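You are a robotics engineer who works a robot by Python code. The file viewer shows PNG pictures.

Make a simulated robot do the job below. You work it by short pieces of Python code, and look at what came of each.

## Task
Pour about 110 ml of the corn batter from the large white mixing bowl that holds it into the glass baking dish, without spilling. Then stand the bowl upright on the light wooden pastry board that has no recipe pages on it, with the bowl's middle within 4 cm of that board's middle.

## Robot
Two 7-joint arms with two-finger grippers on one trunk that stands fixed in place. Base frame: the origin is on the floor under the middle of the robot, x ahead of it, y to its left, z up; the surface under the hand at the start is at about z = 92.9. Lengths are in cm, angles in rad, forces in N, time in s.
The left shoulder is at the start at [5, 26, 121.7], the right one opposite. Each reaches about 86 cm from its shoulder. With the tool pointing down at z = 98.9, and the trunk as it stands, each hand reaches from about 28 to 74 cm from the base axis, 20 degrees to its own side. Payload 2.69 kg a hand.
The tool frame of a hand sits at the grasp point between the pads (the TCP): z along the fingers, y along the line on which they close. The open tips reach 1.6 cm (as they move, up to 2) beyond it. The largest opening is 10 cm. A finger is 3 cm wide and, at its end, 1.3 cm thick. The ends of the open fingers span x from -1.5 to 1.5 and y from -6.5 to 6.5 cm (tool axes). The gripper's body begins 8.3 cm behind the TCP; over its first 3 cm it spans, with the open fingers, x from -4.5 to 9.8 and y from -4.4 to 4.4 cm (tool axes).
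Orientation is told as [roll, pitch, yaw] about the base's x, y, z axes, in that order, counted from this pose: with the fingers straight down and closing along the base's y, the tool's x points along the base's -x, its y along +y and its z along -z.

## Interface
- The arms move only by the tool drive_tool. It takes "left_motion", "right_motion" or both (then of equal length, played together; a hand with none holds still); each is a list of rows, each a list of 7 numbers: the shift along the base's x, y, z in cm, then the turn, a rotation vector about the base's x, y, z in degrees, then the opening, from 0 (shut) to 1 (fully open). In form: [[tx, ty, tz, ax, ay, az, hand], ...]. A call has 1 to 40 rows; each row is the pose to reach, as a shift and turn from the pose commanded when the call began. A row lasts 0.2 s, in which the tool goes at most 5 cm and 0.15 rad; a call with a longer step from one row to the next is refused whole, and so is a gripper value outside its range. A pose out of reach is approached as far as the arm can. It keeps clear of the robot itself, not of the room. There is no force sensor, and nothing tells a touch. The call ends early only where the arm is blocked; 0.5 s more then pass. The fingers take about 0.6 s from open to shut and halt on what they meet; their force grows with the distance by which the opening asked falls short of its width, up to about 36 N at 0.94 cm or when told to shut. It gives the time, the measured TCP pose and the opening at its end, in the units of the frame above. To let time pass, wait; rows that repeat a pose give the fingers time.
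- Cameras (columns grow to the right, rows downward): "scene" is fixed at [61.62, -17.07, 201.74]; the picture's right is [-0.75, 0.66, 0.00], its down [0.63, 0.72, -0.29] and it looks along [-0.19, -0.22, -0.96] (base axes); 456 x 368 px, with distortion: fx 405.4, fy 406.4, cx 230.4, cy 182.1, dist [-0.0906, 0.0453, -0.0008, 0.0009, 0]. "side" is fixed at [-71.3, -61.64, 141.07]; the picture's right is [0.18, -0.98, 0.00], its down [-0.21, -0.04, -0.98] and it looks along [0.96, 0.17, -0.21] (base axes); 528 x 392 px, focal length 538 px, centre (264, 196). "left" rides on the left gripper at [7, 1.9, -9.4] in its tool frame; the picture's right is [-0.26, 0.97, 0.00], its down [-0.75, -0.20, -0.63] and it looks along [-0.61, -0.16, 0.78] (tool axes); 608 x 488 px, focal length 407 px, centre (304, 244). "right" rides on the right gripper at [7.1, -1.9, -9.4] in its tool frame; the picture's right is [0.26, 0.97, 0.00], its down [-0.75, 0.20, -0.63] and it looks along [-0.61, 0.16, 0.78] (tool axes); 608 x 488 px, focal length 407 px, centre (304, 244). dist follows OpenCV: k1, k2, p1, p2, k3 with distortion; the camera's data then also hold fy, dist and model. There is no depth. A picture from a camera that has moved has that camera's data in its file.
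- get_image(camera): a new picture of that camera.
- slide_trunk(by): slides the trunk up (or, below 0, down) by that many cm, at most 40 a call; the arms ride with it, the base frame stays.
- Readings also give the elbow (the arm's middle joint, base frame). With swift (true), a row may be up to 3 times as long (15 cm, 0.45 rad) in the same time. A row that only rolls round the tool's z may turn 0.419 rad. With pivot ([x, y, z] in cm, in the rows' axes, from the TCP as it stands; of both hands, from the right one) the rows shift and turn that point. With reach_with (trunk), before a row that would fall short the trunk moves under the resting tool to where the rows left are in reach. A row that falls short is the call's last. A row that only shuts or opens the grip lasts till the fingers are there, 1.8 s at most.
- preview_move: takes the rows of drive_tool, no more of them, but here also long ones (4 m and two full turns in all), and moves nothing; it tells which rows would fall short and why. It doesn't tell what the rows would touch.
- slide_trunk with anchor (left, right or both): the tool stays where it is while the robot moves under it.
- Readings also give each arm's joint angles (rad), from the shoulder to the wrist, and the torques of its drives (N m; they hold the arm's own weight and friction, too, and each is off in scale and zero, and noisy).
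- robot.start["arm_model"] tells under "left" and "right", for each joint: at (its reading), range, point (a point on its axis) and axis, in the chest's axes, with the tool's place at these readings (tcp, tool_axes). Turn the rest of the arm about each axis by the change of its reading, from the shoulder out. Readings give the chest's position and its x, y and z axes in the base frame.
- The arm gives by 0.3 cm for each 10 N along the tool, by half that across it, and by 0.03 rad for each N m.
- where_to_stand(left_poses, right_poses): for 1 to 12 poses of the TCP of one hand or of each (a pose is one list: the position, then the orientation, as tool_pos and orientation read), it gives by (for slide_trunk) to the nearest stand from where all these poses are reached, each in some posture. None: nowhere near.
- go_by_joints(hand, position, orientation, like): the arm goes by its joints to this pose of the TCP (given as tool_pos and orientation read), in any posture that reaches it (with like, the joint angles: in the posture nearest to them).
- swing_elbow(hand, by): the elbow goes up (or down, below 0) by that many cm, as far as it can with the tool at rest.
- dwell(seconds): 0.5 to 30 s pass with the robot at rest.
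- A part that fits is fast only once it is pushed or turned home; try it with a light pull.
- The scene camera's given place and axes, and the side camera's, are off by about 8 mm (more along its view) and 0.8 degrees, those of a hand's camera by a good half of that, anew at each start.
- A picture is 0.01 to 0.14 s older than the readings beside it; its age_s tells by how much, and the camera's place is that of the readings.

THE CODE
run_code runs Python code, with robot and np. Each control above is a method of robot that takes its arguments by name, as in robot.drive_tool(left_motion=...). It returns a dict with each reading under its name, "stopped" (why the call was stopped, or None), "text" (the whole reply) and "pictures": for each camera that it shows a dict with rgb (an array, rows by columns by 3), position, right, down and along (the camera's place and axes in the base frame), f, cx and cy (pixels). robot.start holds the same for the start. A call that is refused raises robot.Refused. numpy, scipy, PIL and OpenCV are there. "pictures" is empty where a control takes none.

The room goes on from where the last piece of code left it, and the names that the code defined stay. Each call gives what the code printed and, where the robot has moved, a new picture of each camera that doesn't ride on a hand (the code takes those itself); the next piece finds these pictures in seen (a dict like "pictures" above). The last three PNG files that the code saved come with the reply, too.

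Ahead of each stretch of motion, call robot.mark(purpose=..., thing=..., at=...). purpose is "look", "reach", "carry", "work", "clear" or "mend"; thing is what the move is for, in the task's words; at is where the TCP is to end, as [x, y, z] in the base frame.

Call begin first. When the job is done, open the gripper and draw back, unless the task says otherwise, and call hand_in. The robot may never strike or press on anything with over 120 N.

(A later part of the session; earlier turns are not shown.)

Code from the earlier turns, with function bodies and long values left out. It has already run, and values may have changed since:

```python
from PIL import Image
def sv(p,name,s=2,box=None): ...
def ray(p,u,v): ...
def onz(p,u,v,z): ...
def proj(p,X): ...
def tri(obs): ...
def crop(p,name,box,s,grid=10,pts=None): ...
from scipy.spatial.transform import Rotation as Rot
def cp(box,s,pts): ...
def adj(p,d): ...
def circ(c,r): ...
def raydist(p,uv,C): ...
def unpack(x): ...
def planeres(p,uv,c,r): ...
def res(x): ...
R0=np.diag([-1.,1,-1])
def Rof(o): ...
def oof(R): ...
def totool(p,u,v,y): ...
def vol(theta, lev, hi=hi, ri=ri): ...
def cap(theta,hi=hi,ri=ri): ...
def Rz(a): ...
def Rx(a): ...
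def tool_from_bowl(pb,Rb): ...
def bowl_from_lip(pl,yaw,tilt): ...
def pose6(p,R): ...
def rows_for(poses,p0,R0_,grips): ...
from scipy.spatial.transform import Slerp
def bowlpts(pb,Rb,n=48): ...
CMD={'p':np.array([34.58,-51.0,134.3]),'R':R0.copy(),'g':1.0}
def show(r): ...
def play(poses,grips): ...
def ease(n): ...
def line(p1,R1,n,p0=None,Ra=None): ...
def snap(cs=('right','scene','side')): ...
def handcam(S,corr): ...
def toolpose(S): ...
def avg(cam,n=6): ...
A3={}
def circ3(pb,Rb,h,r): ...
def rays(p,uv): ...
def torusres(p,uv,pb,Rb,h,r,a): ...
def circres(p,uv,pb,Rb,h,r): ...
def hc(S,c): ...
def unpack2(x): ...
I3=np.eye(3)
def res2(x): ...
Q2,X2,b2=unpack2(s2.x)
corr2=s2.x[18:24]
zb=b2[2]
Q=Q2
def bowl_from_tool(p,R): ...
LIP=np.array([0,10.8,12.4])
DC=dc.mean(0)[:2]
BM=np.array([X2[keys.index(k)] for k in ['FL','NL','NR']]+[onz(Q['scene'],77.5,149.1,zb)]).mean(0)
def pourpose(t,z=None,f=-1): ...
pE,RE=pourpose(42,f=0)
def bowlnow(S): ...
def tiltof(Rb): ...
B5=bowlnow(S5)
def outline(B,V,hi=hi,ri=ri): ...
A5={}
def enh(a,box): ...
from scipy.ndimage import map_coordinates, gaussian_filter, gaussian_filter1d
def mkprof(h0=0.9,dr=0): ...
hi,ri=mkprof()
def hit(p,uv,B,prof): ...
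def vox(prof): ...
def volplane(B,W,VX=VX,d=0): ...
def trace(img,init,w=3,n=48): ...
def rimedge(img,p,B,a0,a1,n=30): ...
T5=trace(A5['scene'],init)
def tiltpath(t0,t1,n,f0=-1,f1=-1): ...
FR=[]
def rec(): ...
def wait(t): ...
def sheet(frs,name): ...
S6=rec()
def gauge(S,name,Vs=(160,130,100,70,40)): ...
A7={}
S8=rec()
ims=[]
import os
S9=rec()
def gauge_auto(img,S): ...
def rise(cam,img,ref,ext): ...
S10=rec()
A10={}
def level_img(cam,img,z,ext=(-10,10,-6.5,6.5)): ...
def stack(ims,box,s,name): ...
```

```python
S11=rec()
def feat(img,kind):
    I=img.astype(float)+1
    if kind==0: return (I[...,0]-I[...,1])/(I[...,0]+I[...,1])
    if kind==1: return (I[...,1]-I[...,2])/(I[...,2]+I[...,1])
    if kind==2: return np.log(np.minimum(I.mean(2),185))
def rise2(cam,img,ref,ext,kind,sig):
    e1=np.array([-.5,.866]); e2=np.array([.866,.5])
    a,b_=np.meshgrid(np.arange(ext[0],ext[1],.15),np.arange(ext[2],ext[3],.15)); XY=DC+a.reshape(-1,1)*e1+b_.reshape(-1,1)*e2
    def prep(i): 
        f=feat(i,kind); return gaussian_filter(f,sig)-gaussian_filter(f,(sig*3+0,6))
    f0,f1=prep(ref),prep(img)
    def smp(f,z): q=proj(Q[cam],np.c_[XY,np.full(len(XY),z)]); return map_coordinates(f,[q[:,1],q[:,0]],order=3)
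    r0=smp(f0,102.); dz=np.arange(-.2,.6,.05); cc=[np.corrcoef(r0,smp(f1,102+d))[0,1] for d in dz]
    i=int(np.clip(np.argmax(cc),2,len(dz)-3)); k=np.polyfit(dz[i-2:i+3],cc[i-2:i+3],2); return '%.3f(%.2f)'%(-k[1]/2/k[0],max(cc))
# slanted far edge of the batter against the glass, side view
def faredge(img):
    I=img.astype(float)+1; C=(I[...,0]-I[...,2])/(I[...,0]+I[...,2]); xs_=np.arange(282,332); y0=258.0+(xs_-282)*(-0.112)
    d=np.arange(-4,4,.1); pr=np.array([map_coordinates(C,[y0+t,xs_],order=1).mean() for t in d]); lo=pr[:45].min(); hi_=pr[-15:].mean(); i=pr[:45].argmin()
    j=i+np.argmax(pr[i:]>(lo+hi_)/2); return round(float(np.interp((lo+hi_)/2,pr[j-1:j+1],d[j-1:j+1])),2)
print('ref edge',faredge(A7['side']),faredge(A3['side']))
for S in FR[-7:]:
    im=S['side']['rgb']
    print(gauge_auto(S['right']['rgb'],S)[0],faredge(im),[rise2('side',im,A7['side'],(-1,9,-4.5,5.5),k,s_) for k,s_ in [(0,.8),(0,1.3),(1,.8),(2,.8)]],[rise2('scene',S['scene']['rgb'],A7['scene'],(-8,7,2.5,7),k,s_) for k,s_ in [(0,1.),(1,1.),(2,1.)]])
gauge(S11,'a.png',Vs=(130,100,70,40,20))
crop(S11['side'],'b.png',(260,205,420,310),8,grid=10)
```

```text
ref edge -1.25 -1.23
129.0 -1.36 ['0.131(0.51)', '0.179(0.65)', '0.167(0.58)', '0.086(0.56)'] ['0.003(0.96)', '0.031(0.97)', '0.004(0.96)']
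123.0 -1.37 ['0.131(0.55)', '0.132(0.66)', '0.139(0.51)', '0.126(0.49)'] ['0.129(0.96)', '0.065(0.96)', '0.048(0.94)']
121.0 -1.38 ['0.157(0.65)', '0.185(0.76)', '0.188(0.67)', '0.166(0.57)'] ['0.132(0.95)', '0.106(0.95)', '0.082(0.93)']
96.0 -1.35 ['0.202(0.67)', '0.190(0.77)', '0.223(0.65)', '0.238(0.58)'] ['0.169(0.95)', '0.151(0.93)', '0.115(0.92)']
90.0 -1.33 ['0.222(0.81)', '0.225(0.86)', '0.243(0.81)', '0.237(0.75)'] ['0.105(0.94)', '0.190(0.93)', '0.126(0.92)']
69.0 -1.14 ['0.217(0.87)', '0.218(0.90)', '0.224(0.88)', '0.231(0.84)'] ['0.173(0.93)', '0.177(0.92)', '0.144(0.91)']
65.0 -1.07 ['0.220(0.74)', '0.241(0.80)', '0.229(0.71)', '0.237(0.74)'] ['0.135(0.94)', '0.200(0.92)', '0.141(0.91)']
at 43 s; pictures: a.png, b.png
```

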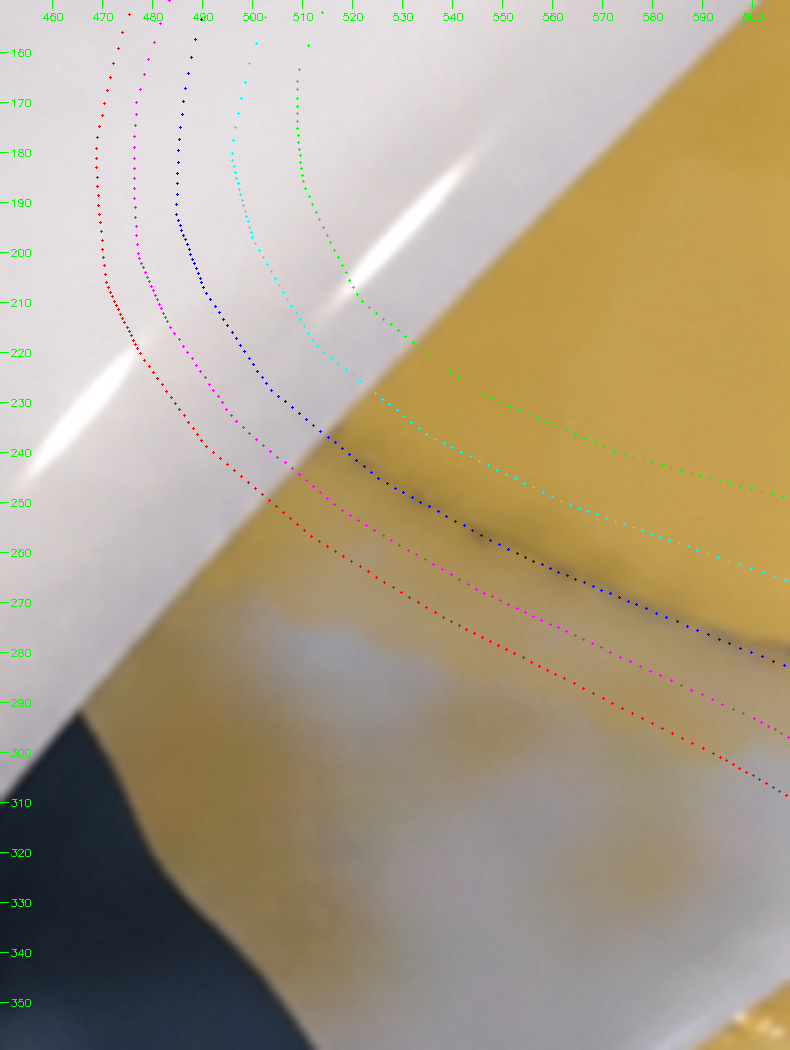

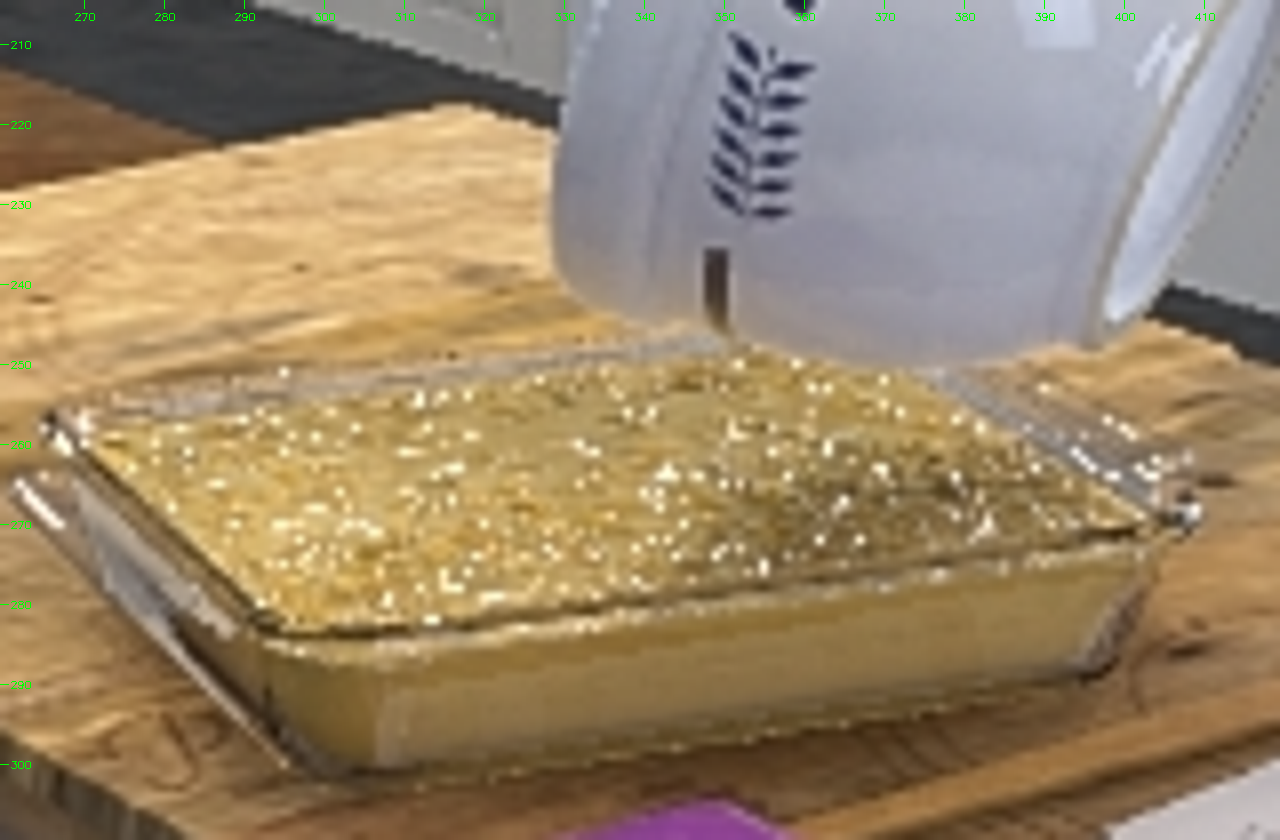

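```python
S12=rec()
robot.mark(purpose='work',thing='corn batter into the glass baking dish',at=pE.round(1).tolist())
r=play(tiltpath(72,42,12,-1,0),0.0); TILT=42.
S13=rec()
print(gauge_auto(S12['right']['rgb'],S12))
sheet([S12,S13],'a.png')
gauge(S12,'b.png',Vs=(130,100,70,40,20))
```

```text
t 49.0 stop None pos [34.43, -74.85, 121.16] ori [-0.224, 0.014, -0.355] gap 0.74 
 q [2.065, 0.344, 1.504, 1.103, 1.002, 1.482, 2.004] tau [17.64, -9.5, -10.16, -4.58, -0.3, 0.32, 0.09] elbow [31.77, -39.02, 136.7] chest [0.0, -0.11, 122.35]
 cmd [ 34.27 -74.71 121.1 ] [-0.223  0.014 -0.358]
(np.float64(64.0), np.float64(22.1))
at 49 s; pictures: scene, side, a.png, b.png
```

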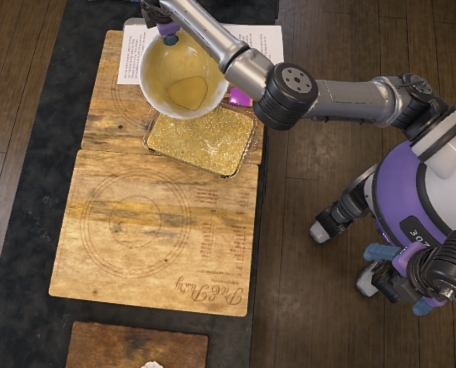

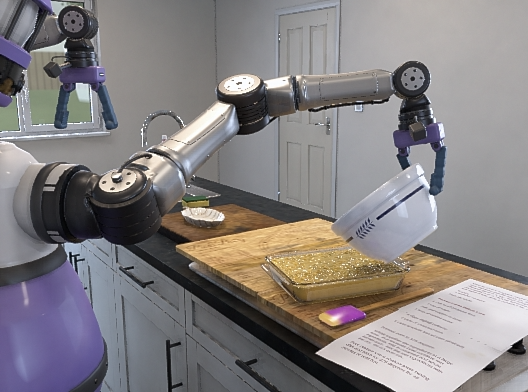

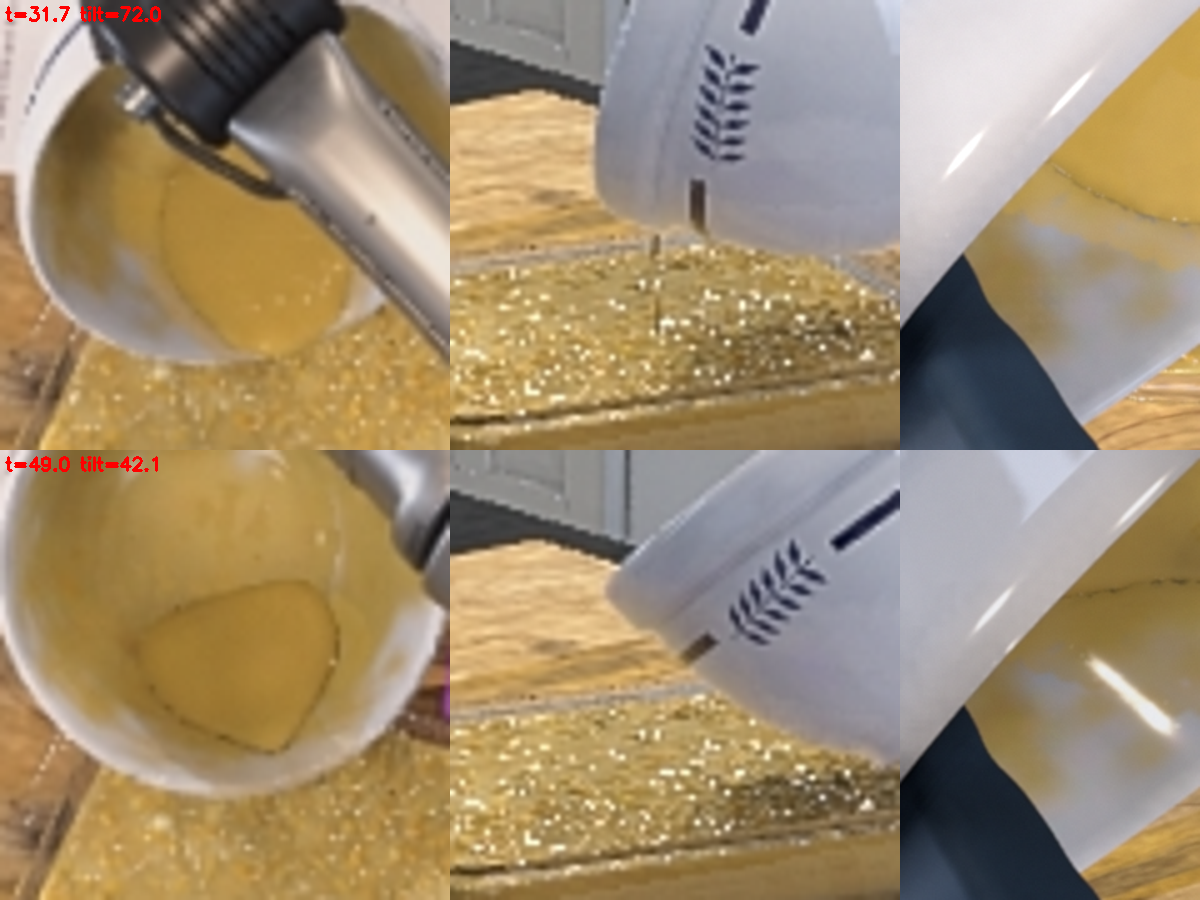

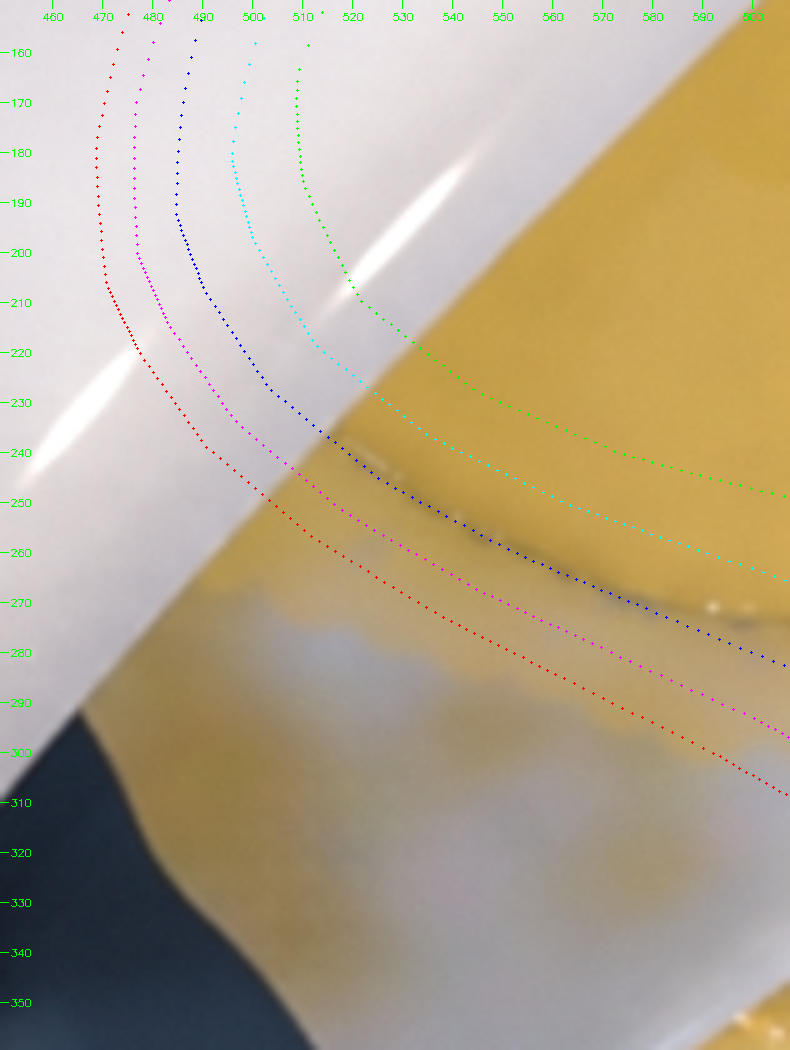

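```python
S14=rec(); B14=S14['B']; A14={}
for c in ['scene','side','right']: A14[c],_=avg(c,4)
print(tiltof(B14[1]),B14[0]+B14[1]@LIP, B5[0]+B5[1]@LIP)
print(rimedge(A14['scene'],Q['scene'],B14,-10,170))
crop(A14['scene'].astype(np.uint8),'a.png',(135,35,235,125),11,grid=5,pts=[(proj(Q['scene'],outline(B14,V,hi,ri))[::3],c) for V,c in [(160,(255,0,0)),(60,(0,0,255))]])
crop(enh(A14['scene'],(158,48,212,105)),'b.png',(135,35,235,125),11,grid=5)
gauge(S14,'c.png',Vs=(160,100,70,50,30))
im=A14['side']
print([rise2('side',im,A5['side'],(-1,9,-4.5,5.5),k,s_) for k,s_ in [(0,.8),(0,1.3),(1,.8),(2,.8)]],[rise2('scene',A14['scene'],A5['scene'],(-8,9,1,7),k,s_) for k,s_ in [(0,1.),(1,1.),(2,1.)]])
```

```text
42.15475782843972 [ 40.10754501 -56.82412337 110.87677712] [ 40.13425624 -56.8569605  110.75516834]
(array([ 0.21162658, -0.87656491, -0.29702284]), 27)
['0.251(0.67)', '0.288(0.76)', '0.278(0.63)', '0.251(0.69)'] ['0.219(0.95)', '0.239(0.95)', '0.194(0.94)']
at 50 s; pictures: a.png, b.png, c.png
```

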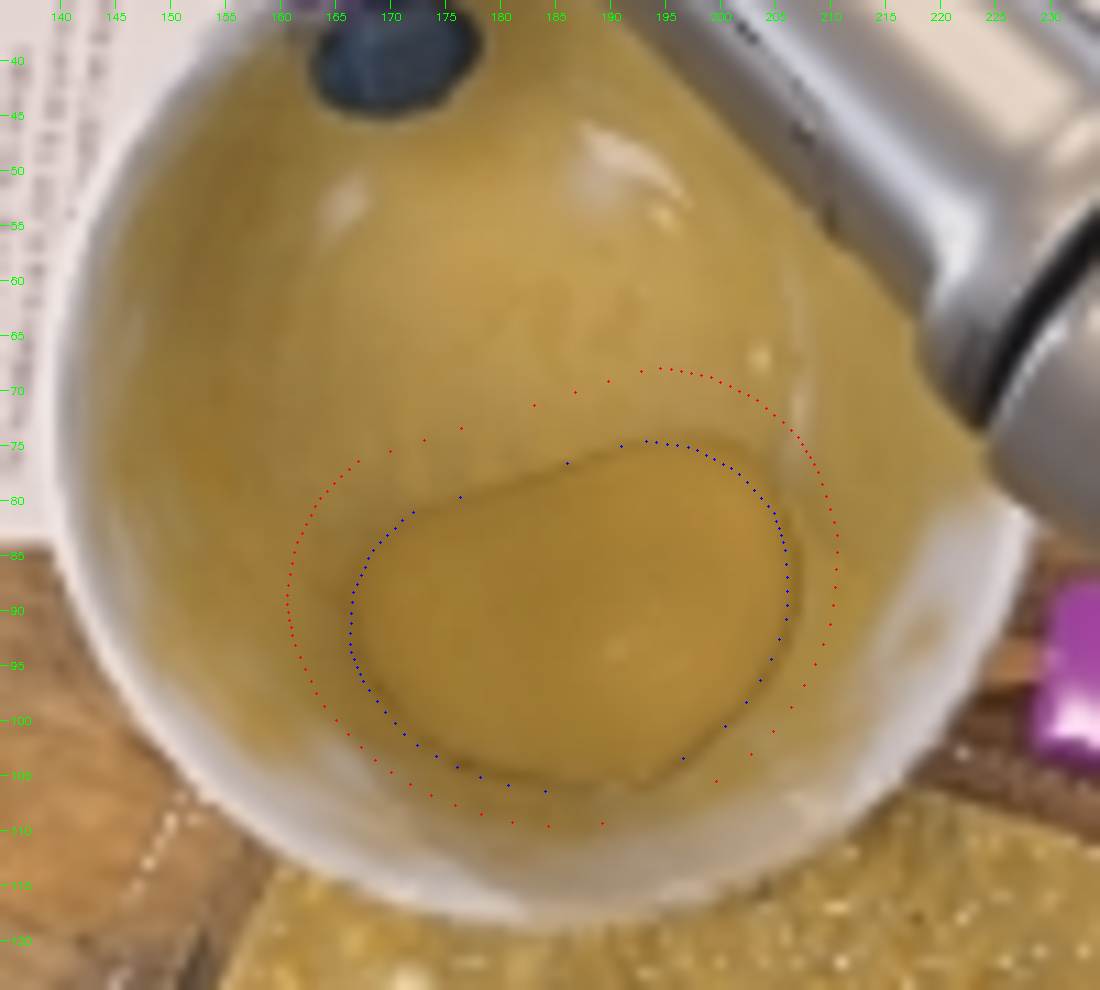

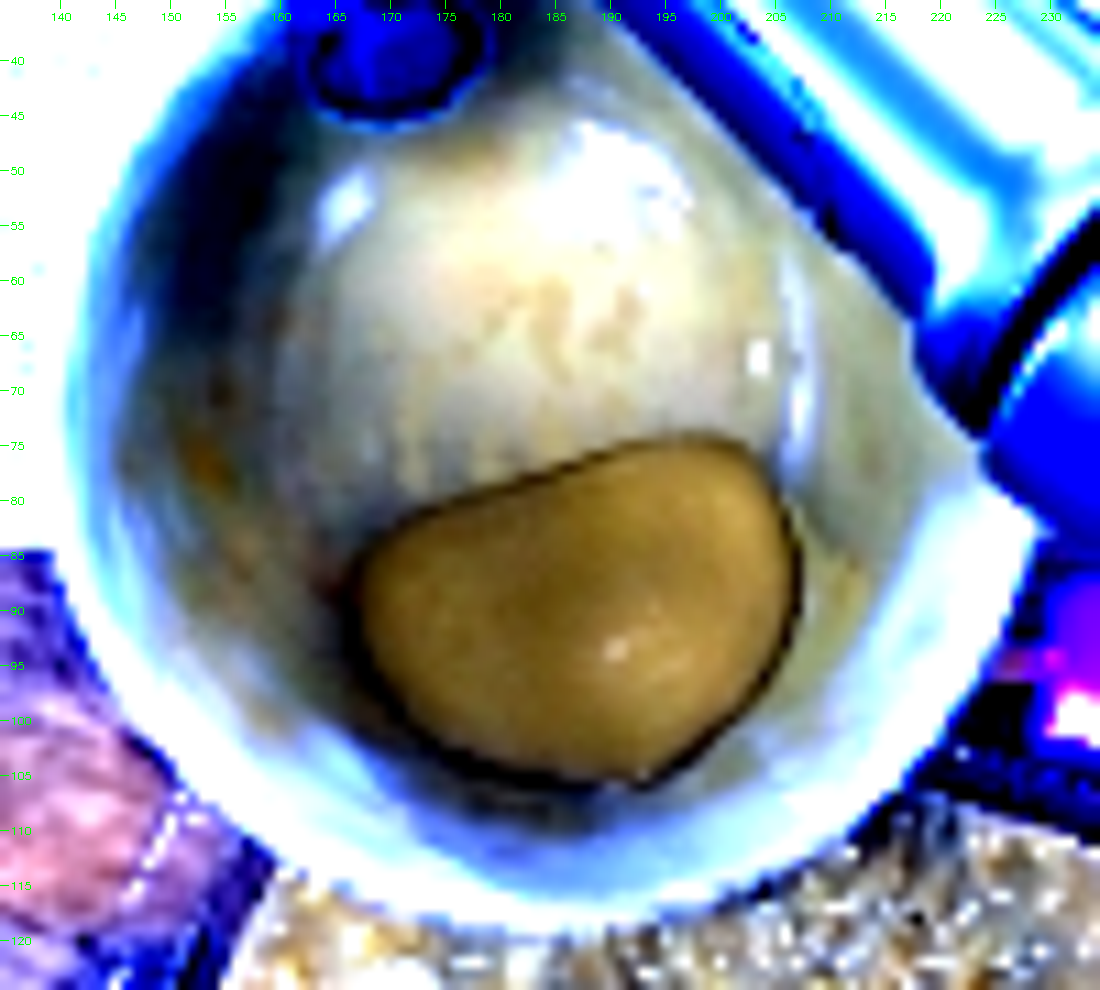

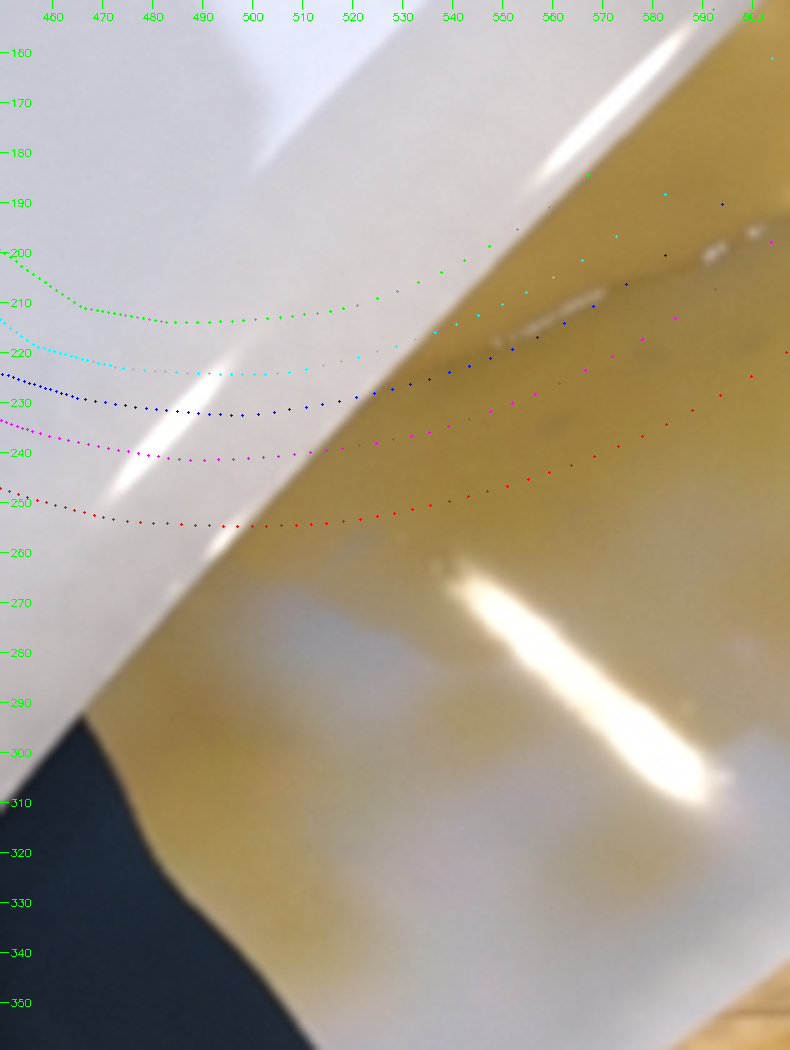

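```python
T14=trace(A14['scene'],proj(Q['scene'],outline(B14,62,hi,ri))); print(volplane(B14,hit(Q['scene'],T14,B14,(hi,ri)))[:2],volplane(B5,hit(Q['scene'],T5,B5,(hi,ri)))[:2])
print([rise2('side',A14['side'],A5['side'],e,k,s_) for e in [(-1,11,-7,7),(2,11,-7,0),(2,11,0,7)] for k,s_ in [(0,1.3),(1,1.),(2,1.)]])
FY=-45; TG=np.array([64.85,-45.0,zb])
pF,RF=tool_from_bowl(TG,Rz(FY)@Rx(0.6))
n=26; s=np.arange(1,n+1)/n
def sm(x): x=np.clip(x,0,1); return x*x*(3-2*x)
sl=Slerp([0,1],Rot.from_matrix([CMD['R'],RF])); p0=CMD['p'].copy(); path=[]
for t in s:
    a=sm(t/0.82); d=sm((t-0.58)/0.42)
    p=p0+(pF+[0,0,9]-p0)*a+[0,0,1.2*np.sin(np.pi*a)]-np.array([0,0,7.3])*d
    path.append((p,sl(a).as_matrix()))
e1=np.array([-.5,.866]); e2=np.array([.866,.5])
for p,R in path[1::2]:
    B=bowl_from_tool(p,R); W=bowlpts(*B); m=(np.abs((W[:,:2]-DC)@e1)<16.5)&(np.abs((W[:,:2]-DC)@e2)<11)
    print(p.round(1),round(tiltof(B[1])),'low',W[:,2].min().round(1),'over dish',W[m,2].min().round(1) if m.any() else None)
pv=path+[(pF,RF),(pF+Rz(FY)@[0,-3,12],RF)]
print(robot.preview_move(right_motion=rows_for(pv,CMD['p'],CMD['R'],[0]*len(pv)))['text'])
```

```text
(np.float64(57.996), np.float64(72.74)) (np.float64(158.024), np.float64(118.42))
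['0.271(0.73)', '0.283(0.67)', '0.093(0.64)', '0.271(0.75)', '0.293(0.58)', '0.008(0.68)', '0.235(0.73)', '0.246(0.77)', '0.269(0.79)']
[ 34.9 -74.2 121. ] 41 low 105.0 over dish 105.0
[ 36.5 -72.7 120.8] 38 low 105.2 over dish 105.2
[ 38.9 -70.5 120.4] 34 low 105.5 over dish 105.5
[ 41.9 -67.7 119.9] 29 low 105.8 over dish 105.8
[ 45.2 -64.7 119.1] 23 low 106.2 over dish 106.2
[ 48.6 -61.6 118.1] 17 low 106.5 over dish 107.5
[ 51.8 -58.7 116.9] 11 low 106.7 over dish 108.8
[ 54.6 -56.1 115.6] 6 low 106.6 over dish None
[ 56.8 -54.1 113.5] 2 low 105.6 over dish None
[ 58.1 -52.9 111.1] 0 low 103.8 over dish None
[ 58.4 -52.7 109. ] 1 low 101.7 over dish None
[ 58.4 -52.7 107.4] 1 low 100.2 over dish None
[ 58.4 -52.7 106.8] 1 low 99.5 over dish None
every row is in reach
at 50 s; pictures: scene, side
```

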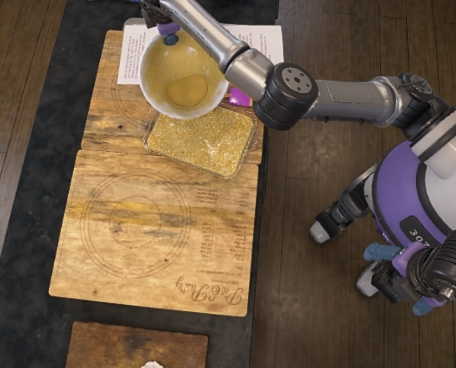

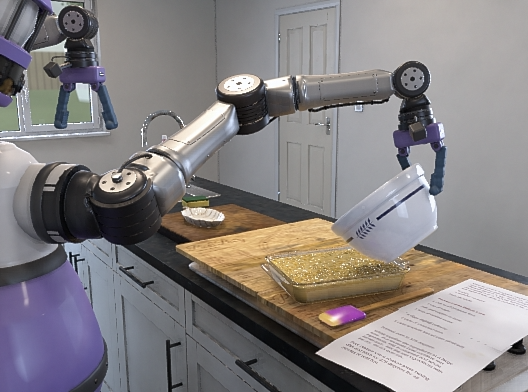

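```python
A15={}
for c in ['scene','side']: A15[c],_=avg(c,4)
print([rise2('side',A15['side'],A5['side'],e,k,s_) for e in [(-1,9,-4.5,5.5),(2,10,0,6)] for k,s_ in [(0,.8),(0,1.3),(1,1.),(2,1.)]])
print([rise2('scene',A15['scene'],A5['scene'],e,k,s_) for e in [(-8,9,1,7),(3,10,-5,7)] for k,s_ in [(0,1.),(1,1.),(2,1.),(2,2.)]])
print(faredge(A5['side']),faredge(A14['side']),faredge(A15['side']))
stack([A5['side'],A15['side']],(260,240,415,305),8,'a.png')
```

```text
['0.249(0.66)', '0.290(0.75)', '0.295(0.66)', '0.267(0.73)', '0.224(0.71)', '0.250(0.75)', '0.249(0.74)', '0.283(0.78)']
['0.236(0.95)', '0.239(0.95)', '0.196(0.94)', '0.179(0.96)', '0.313(0.92)', '0.294(0.91)', '0.246(0.89)', '0.220(0.93)']
-1.27 -1.08 -1.09
at 50 s; pictures: a.png
```

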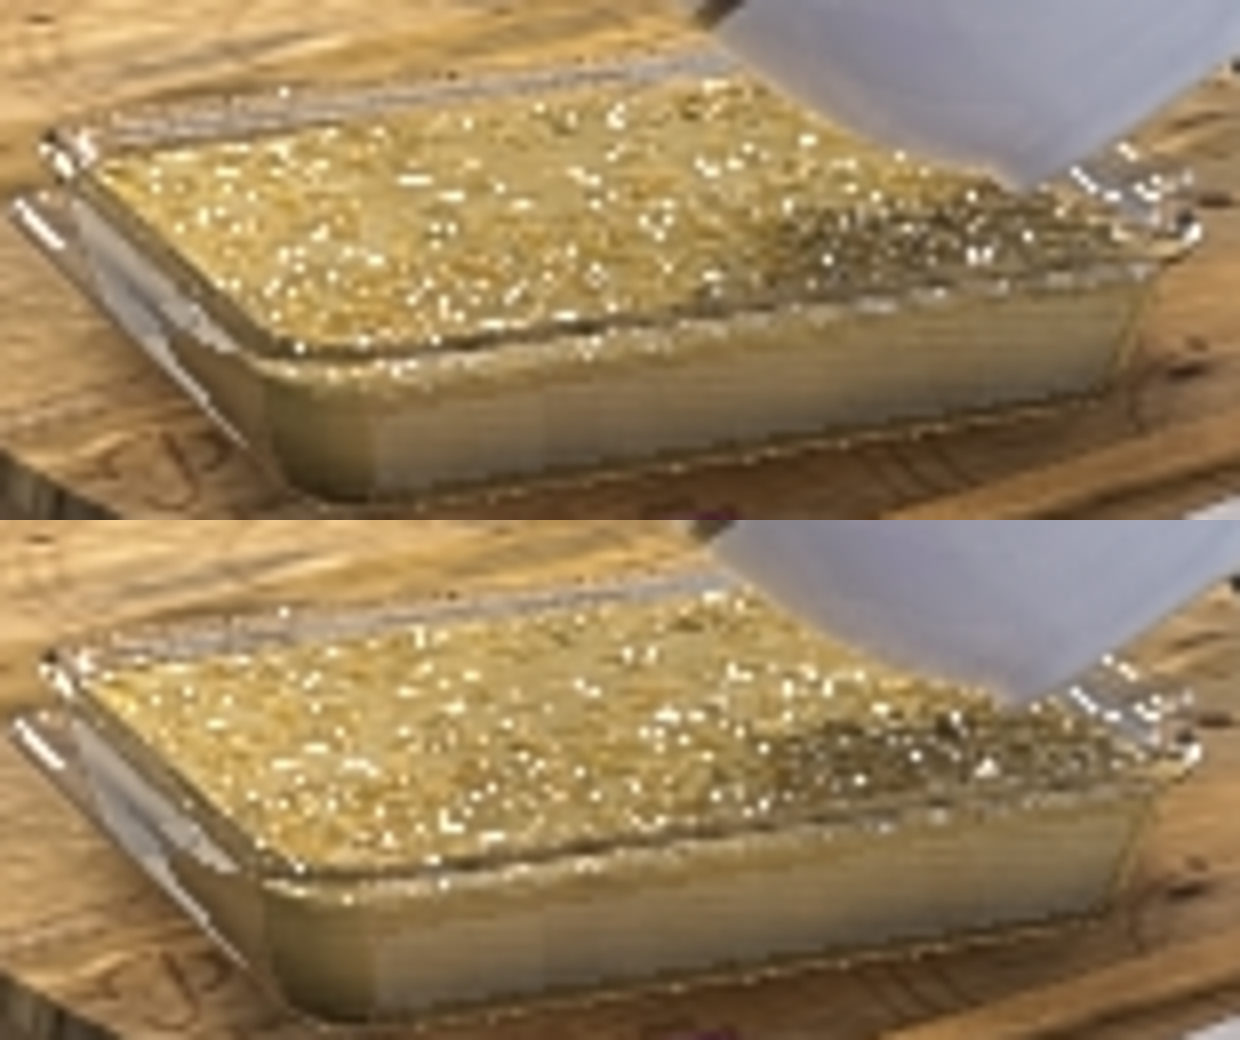

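```python
robot.mark(purpose='carry',thing='large white mixing bowl',at=pF.round(1).tolist())
r=play(path,0.0)
S16=rec(); B=S16['B']; print(B[0].round(2),tiltof(B[1]),B[1][:,2].round(3))
crop(S16['scene'],'a.png',(30,130,280,340),5,grid=10,pts=[(proj(Q['scene'],circ3(*B,b2[3],b2[4])[::12]),(255,0,0))])
crop(S16['side'],'b.png',(200,130,400,300),6,grid=10,pts=[(proj(Q['side'],circ3(*B,b2[3],b2[4])[::12]),(255,0,0)),(proj(Q['side'],circ3(*B,0,6)[::20]),(255,0,0))])
crop(S16['right'],'c.png',(0,0,608,488),1.6,grid=0,pts=[(proj(hc(S16,corr2),circ3(*B,b2[6],b2[7])[::12]),(255,0,0)),(proj(hc(S16,corr2),circ3(*B,b2[3],b2[4])[::12]),(255,0,0))])
```

```text
t 56.1 stop None pos [58.37, -52.69, 106.67] ori [0.516, 0.018, -0.781] gap 0.67 
 q [1.883, 0.15, 2.002, 1.1, 1.545, 1.52, 2.737] tau [26.8, -4.2, -7.16, -4.93, 3.06, 1.65, 0.18] elbow [36.03, -32.64, 131.84] chest [0.05, -0.17, 122.83]
 cmd [ 58.39 -52.69 106.8 ] [ 0.521  0.016 -0.783]
[ 65.13 -44.99  99.57] 0.4337709976855036 [-0.002 -0.007  1.   ]
at 56 s; pictures: scene, side, a.png, b.png, c.png
```

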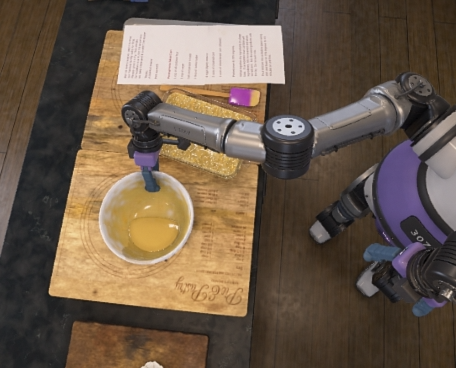

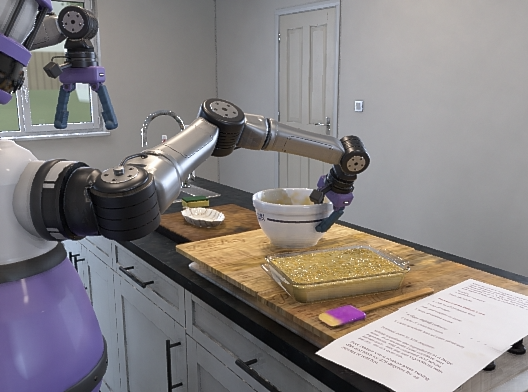

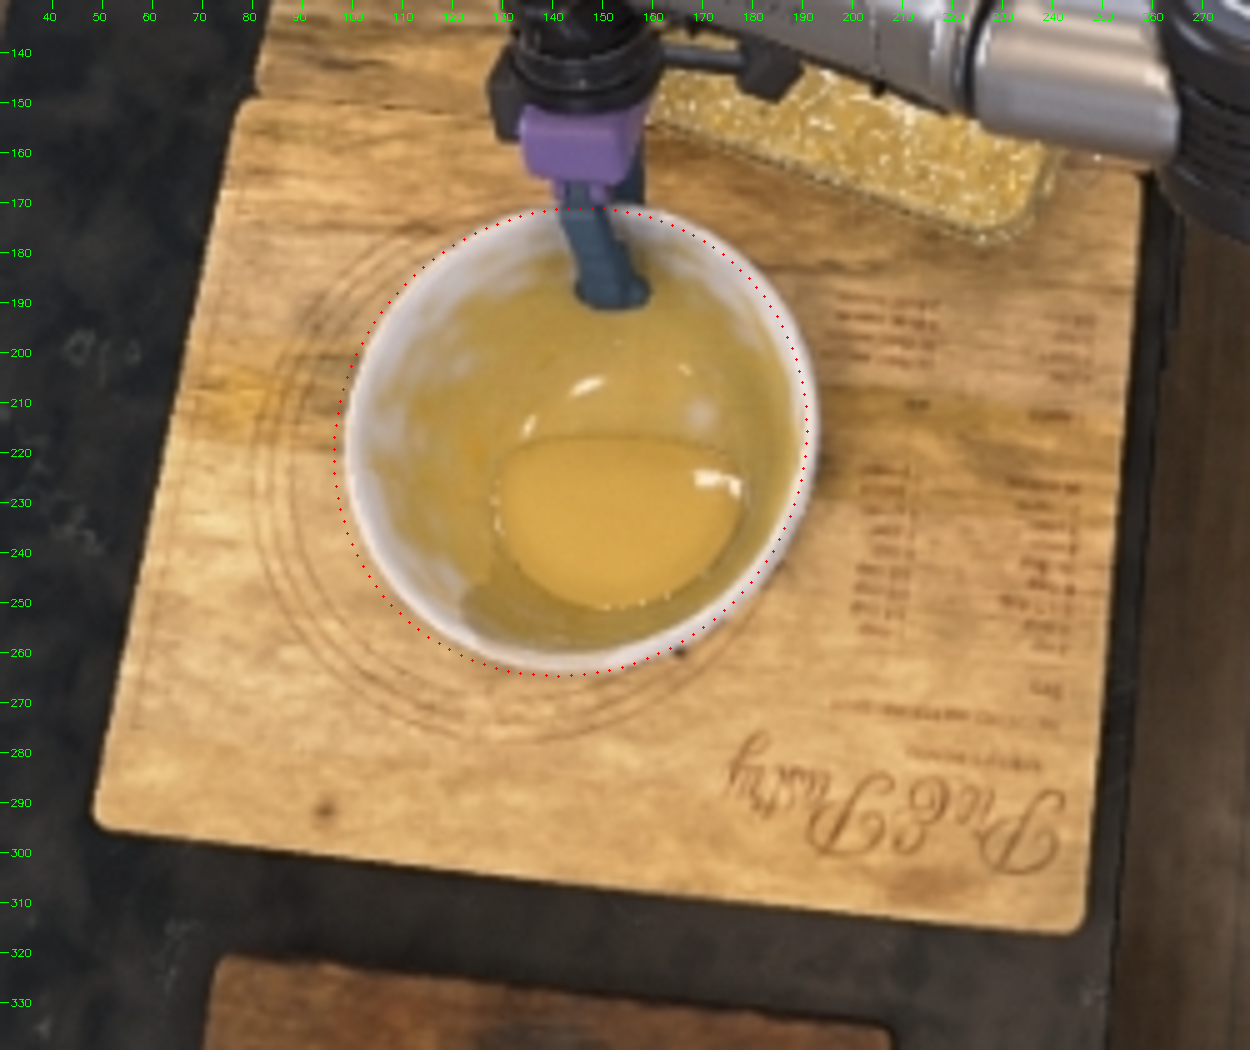

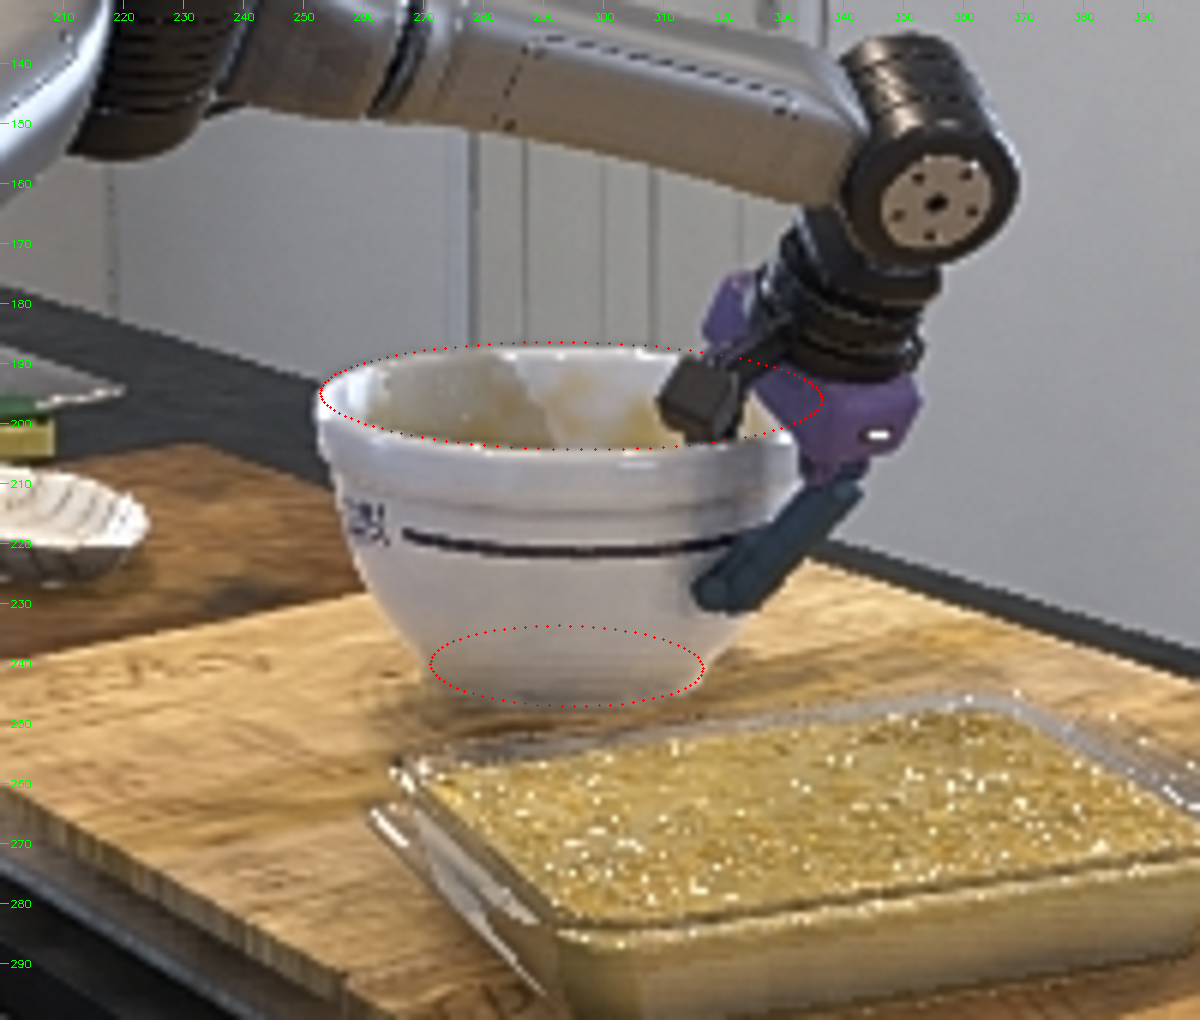

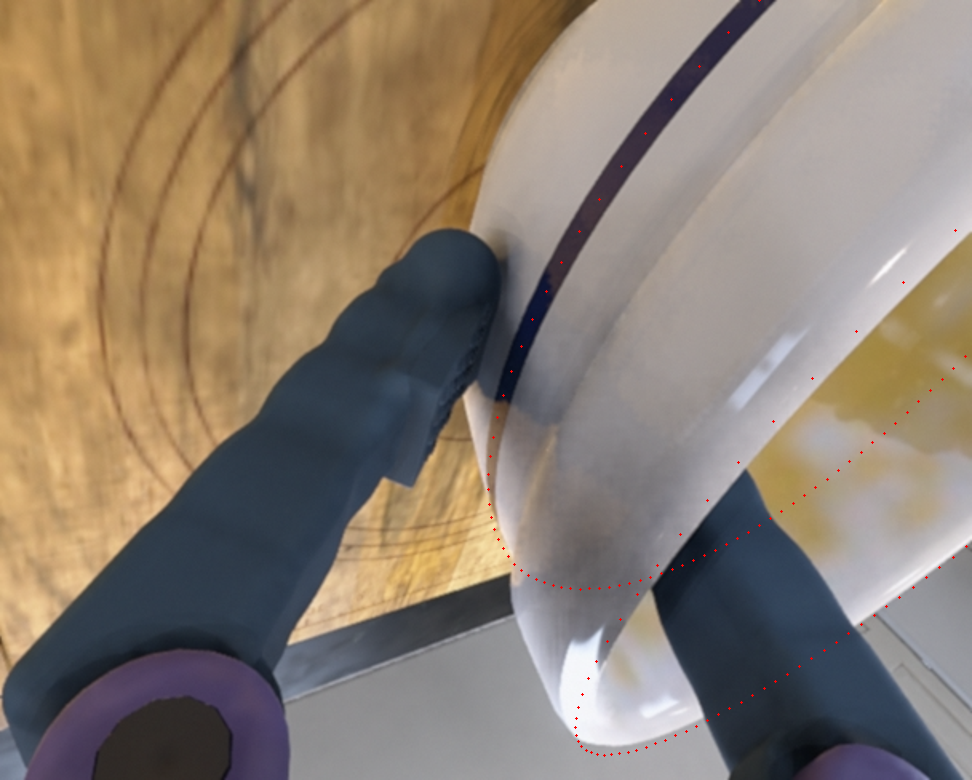

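```python
pD=pF+[0,0,-0.15]
robot.mark(purpose='carry',thing='large white mixing bowl',at=pD.round(1).tolist())
r=play(line(pD,RF,5),0.0)
S17=rec(); B=S17['B']; print(B[0].round(2),tiltof(B[1]),toolpose(S17)[0])
crop(S17['side'],'b.png',(220,160,380,280),7,grid=10,pts=[(proj(Q['side'],circ3(np.r_[B[0][:2],zb],I3,0,6)[::20]),(255,0,0))])
```

```text
t 57.2 stop None pos [58.39, -52.69, 105.05] ori [0.521, 0.012, -0.785] gap 0.67 
 q [1.859, 0.154, 2.018, 1.108, 1.564, 1.496, 2.714] tau [23.35, -3.9, -6.29, -5.04, 2.45, 1.81, 0.16] elbow [36.24, -32.8, 130.94] chest [0.05, -0.19, 122.8]
 cmd [ 58.39 -52.69 104.95] [ 0.521  0.016 -0.783]
[ 65.08 -45.08  97.96] 0.6212659700704248 [ 58.60642276 -52.75116036 105.18863813]
at 57 s; pictures: scene, side, b.png
```

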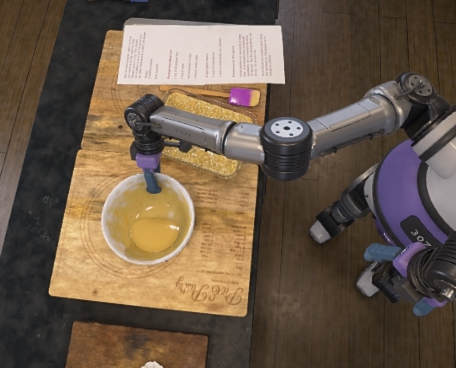

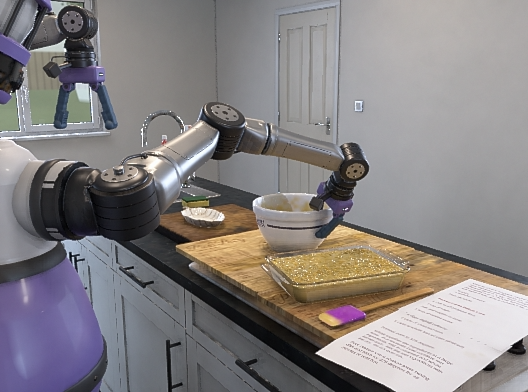

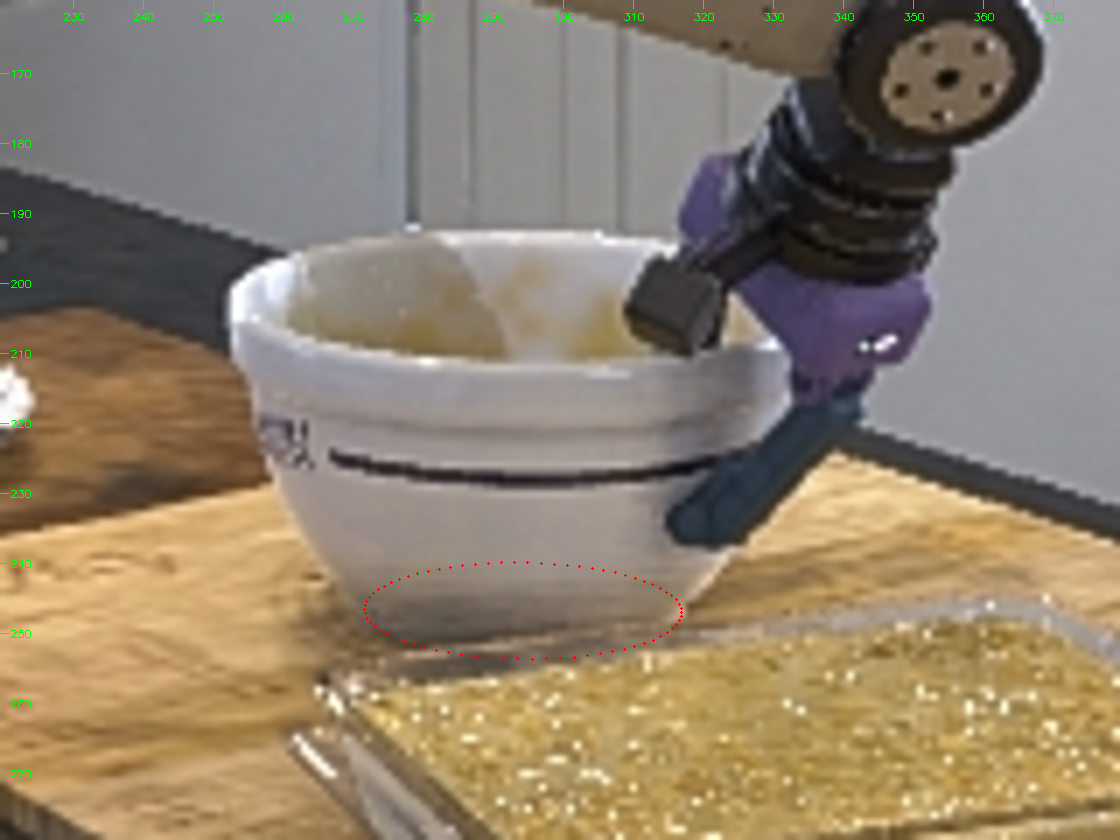

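```python
upF=Rz(FY)@np.array([0,-np.sin(np.radians(14)),np.cos(np.radians(14))])
pR=pD+[0,0,-0.15]; pOut=np.array([46.,-52.,126.]); ROut=Rz(-20)@Rx(10)@R0
robot.mark(purpose='clear',thing='large white mixing bowl',at=pOut.tolist())
poses=[(pR,RF)]*5; grips=[0.03,0.1,0.22,0.35,0.4]
P0,P1,P2,P3=pR,pR+upF*13,pR+upF*19+[-1,1.5,0],pOut
sl=Slerp([0,1],Rot.from_matrix([RF,ROut]))
for t in ease(15):
    p=(1-t)**3*P0+3*(1-t)**2*t*P1+3*(1-t)*t*t*P2+t**3*P3; a=sm((t-.3)/.7)
    poses.append((p,sl(a).as_matrix())); grips.append(0.4+0.6*a)
for (p,R),g in zip(poses[5:],grips[5:]): print(p.round(1),round(np.linalg.norm(p[:2]-B[0][:2]),1),round(g,2))
pv=robot.preview_move(right_motion=rows_for(poses,CMD['p'],CMD['R'],grips))['text']; print(pv)
if 'every row is in reach' in pv:
    r=play(poses,grips)
```

```text
[ 58.3 -52.8 105.3] 10.3 0.4
[ 58.1 -53.  106.6] 10.6 0.4
[ 57.7 -53.3 108.5] 11.0 0.4
[ 57.2 -53.6 110.8] 11.6 0.4
[ 56.6 -53.9 113.3] 12.2 0.4
[ 55.8 -54.1 115.8] 12.9 0.41
[ 54.9 -54.1 118. ] 13.6 0.47
[ 53.9 -54.  120.1] 14.4 0.57
[ 52.6 -53.8 121.8] 15.2 0.7
[ 51.2 -53.5 123.2] 16.2 0.81
[ 49.8 -53.1 124.2] 17.3 0.91
[ 48.3 -52.7 125. ] 18.4 0.96
[ 47.1 -52.3 125.6] 19.4 0.99
[ 46.3 -52.1 125.9] 20.0 1.0
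[ 46. -52. 126.] 20.3 1.0
every row is in reach
t 62.4 stop None pos [46.05, -51.95, 125.82] ori [0.173, -0.001, -0.351] gap 9.91 
 q [2.168, -0.058, 1.67, 1.274, 1.096, 1.819, 2.292] tau [15.19, -3.52, -6.96, -3.57, 0.16, 0.31, 0.07] elbow [32.45, -26.18, 141.08] chest [-0.03, 0.09, 122.89]
 cmd [ 46. -52. 126.] [ 0.175 -0.    -0.349]
at 62 s; pictures: scene, side
```

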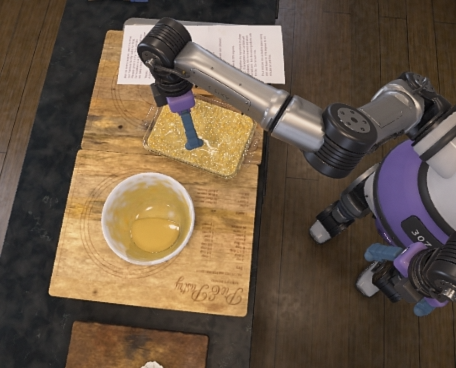

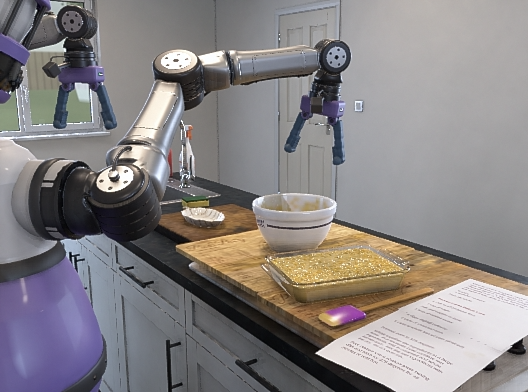

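```python
S18=snap(('right','scene','side'))
Bf=(np.r_[BM[:2],zb],I3)
k,_=rimedge(S18['scene']['rgb'],Q['scene'],Bf,0,359,60); print('px offset',k, 'cm',np.hypot(*k[:2])*0.235)
crop(S18['scene'],'a.png',(30,10,300,340),4,grid=0,pts=[(proj(Q['scene'],circ3(*Bf,b2[3],b2[4]+.1)[::12]),(255,0,0))])
crop(S18['right'],'b.png',(0,0,608,488),2,grid=0)
crop(S18['side'],'c.png',(170,170,528,392),3.6,grid=0)
```

```text
px offset [ 0.89169101 -1.28963633 -0.1766068 ] cm 0.3684538254656161
at 62 s; pictures: a.png, b.png, c.png
```

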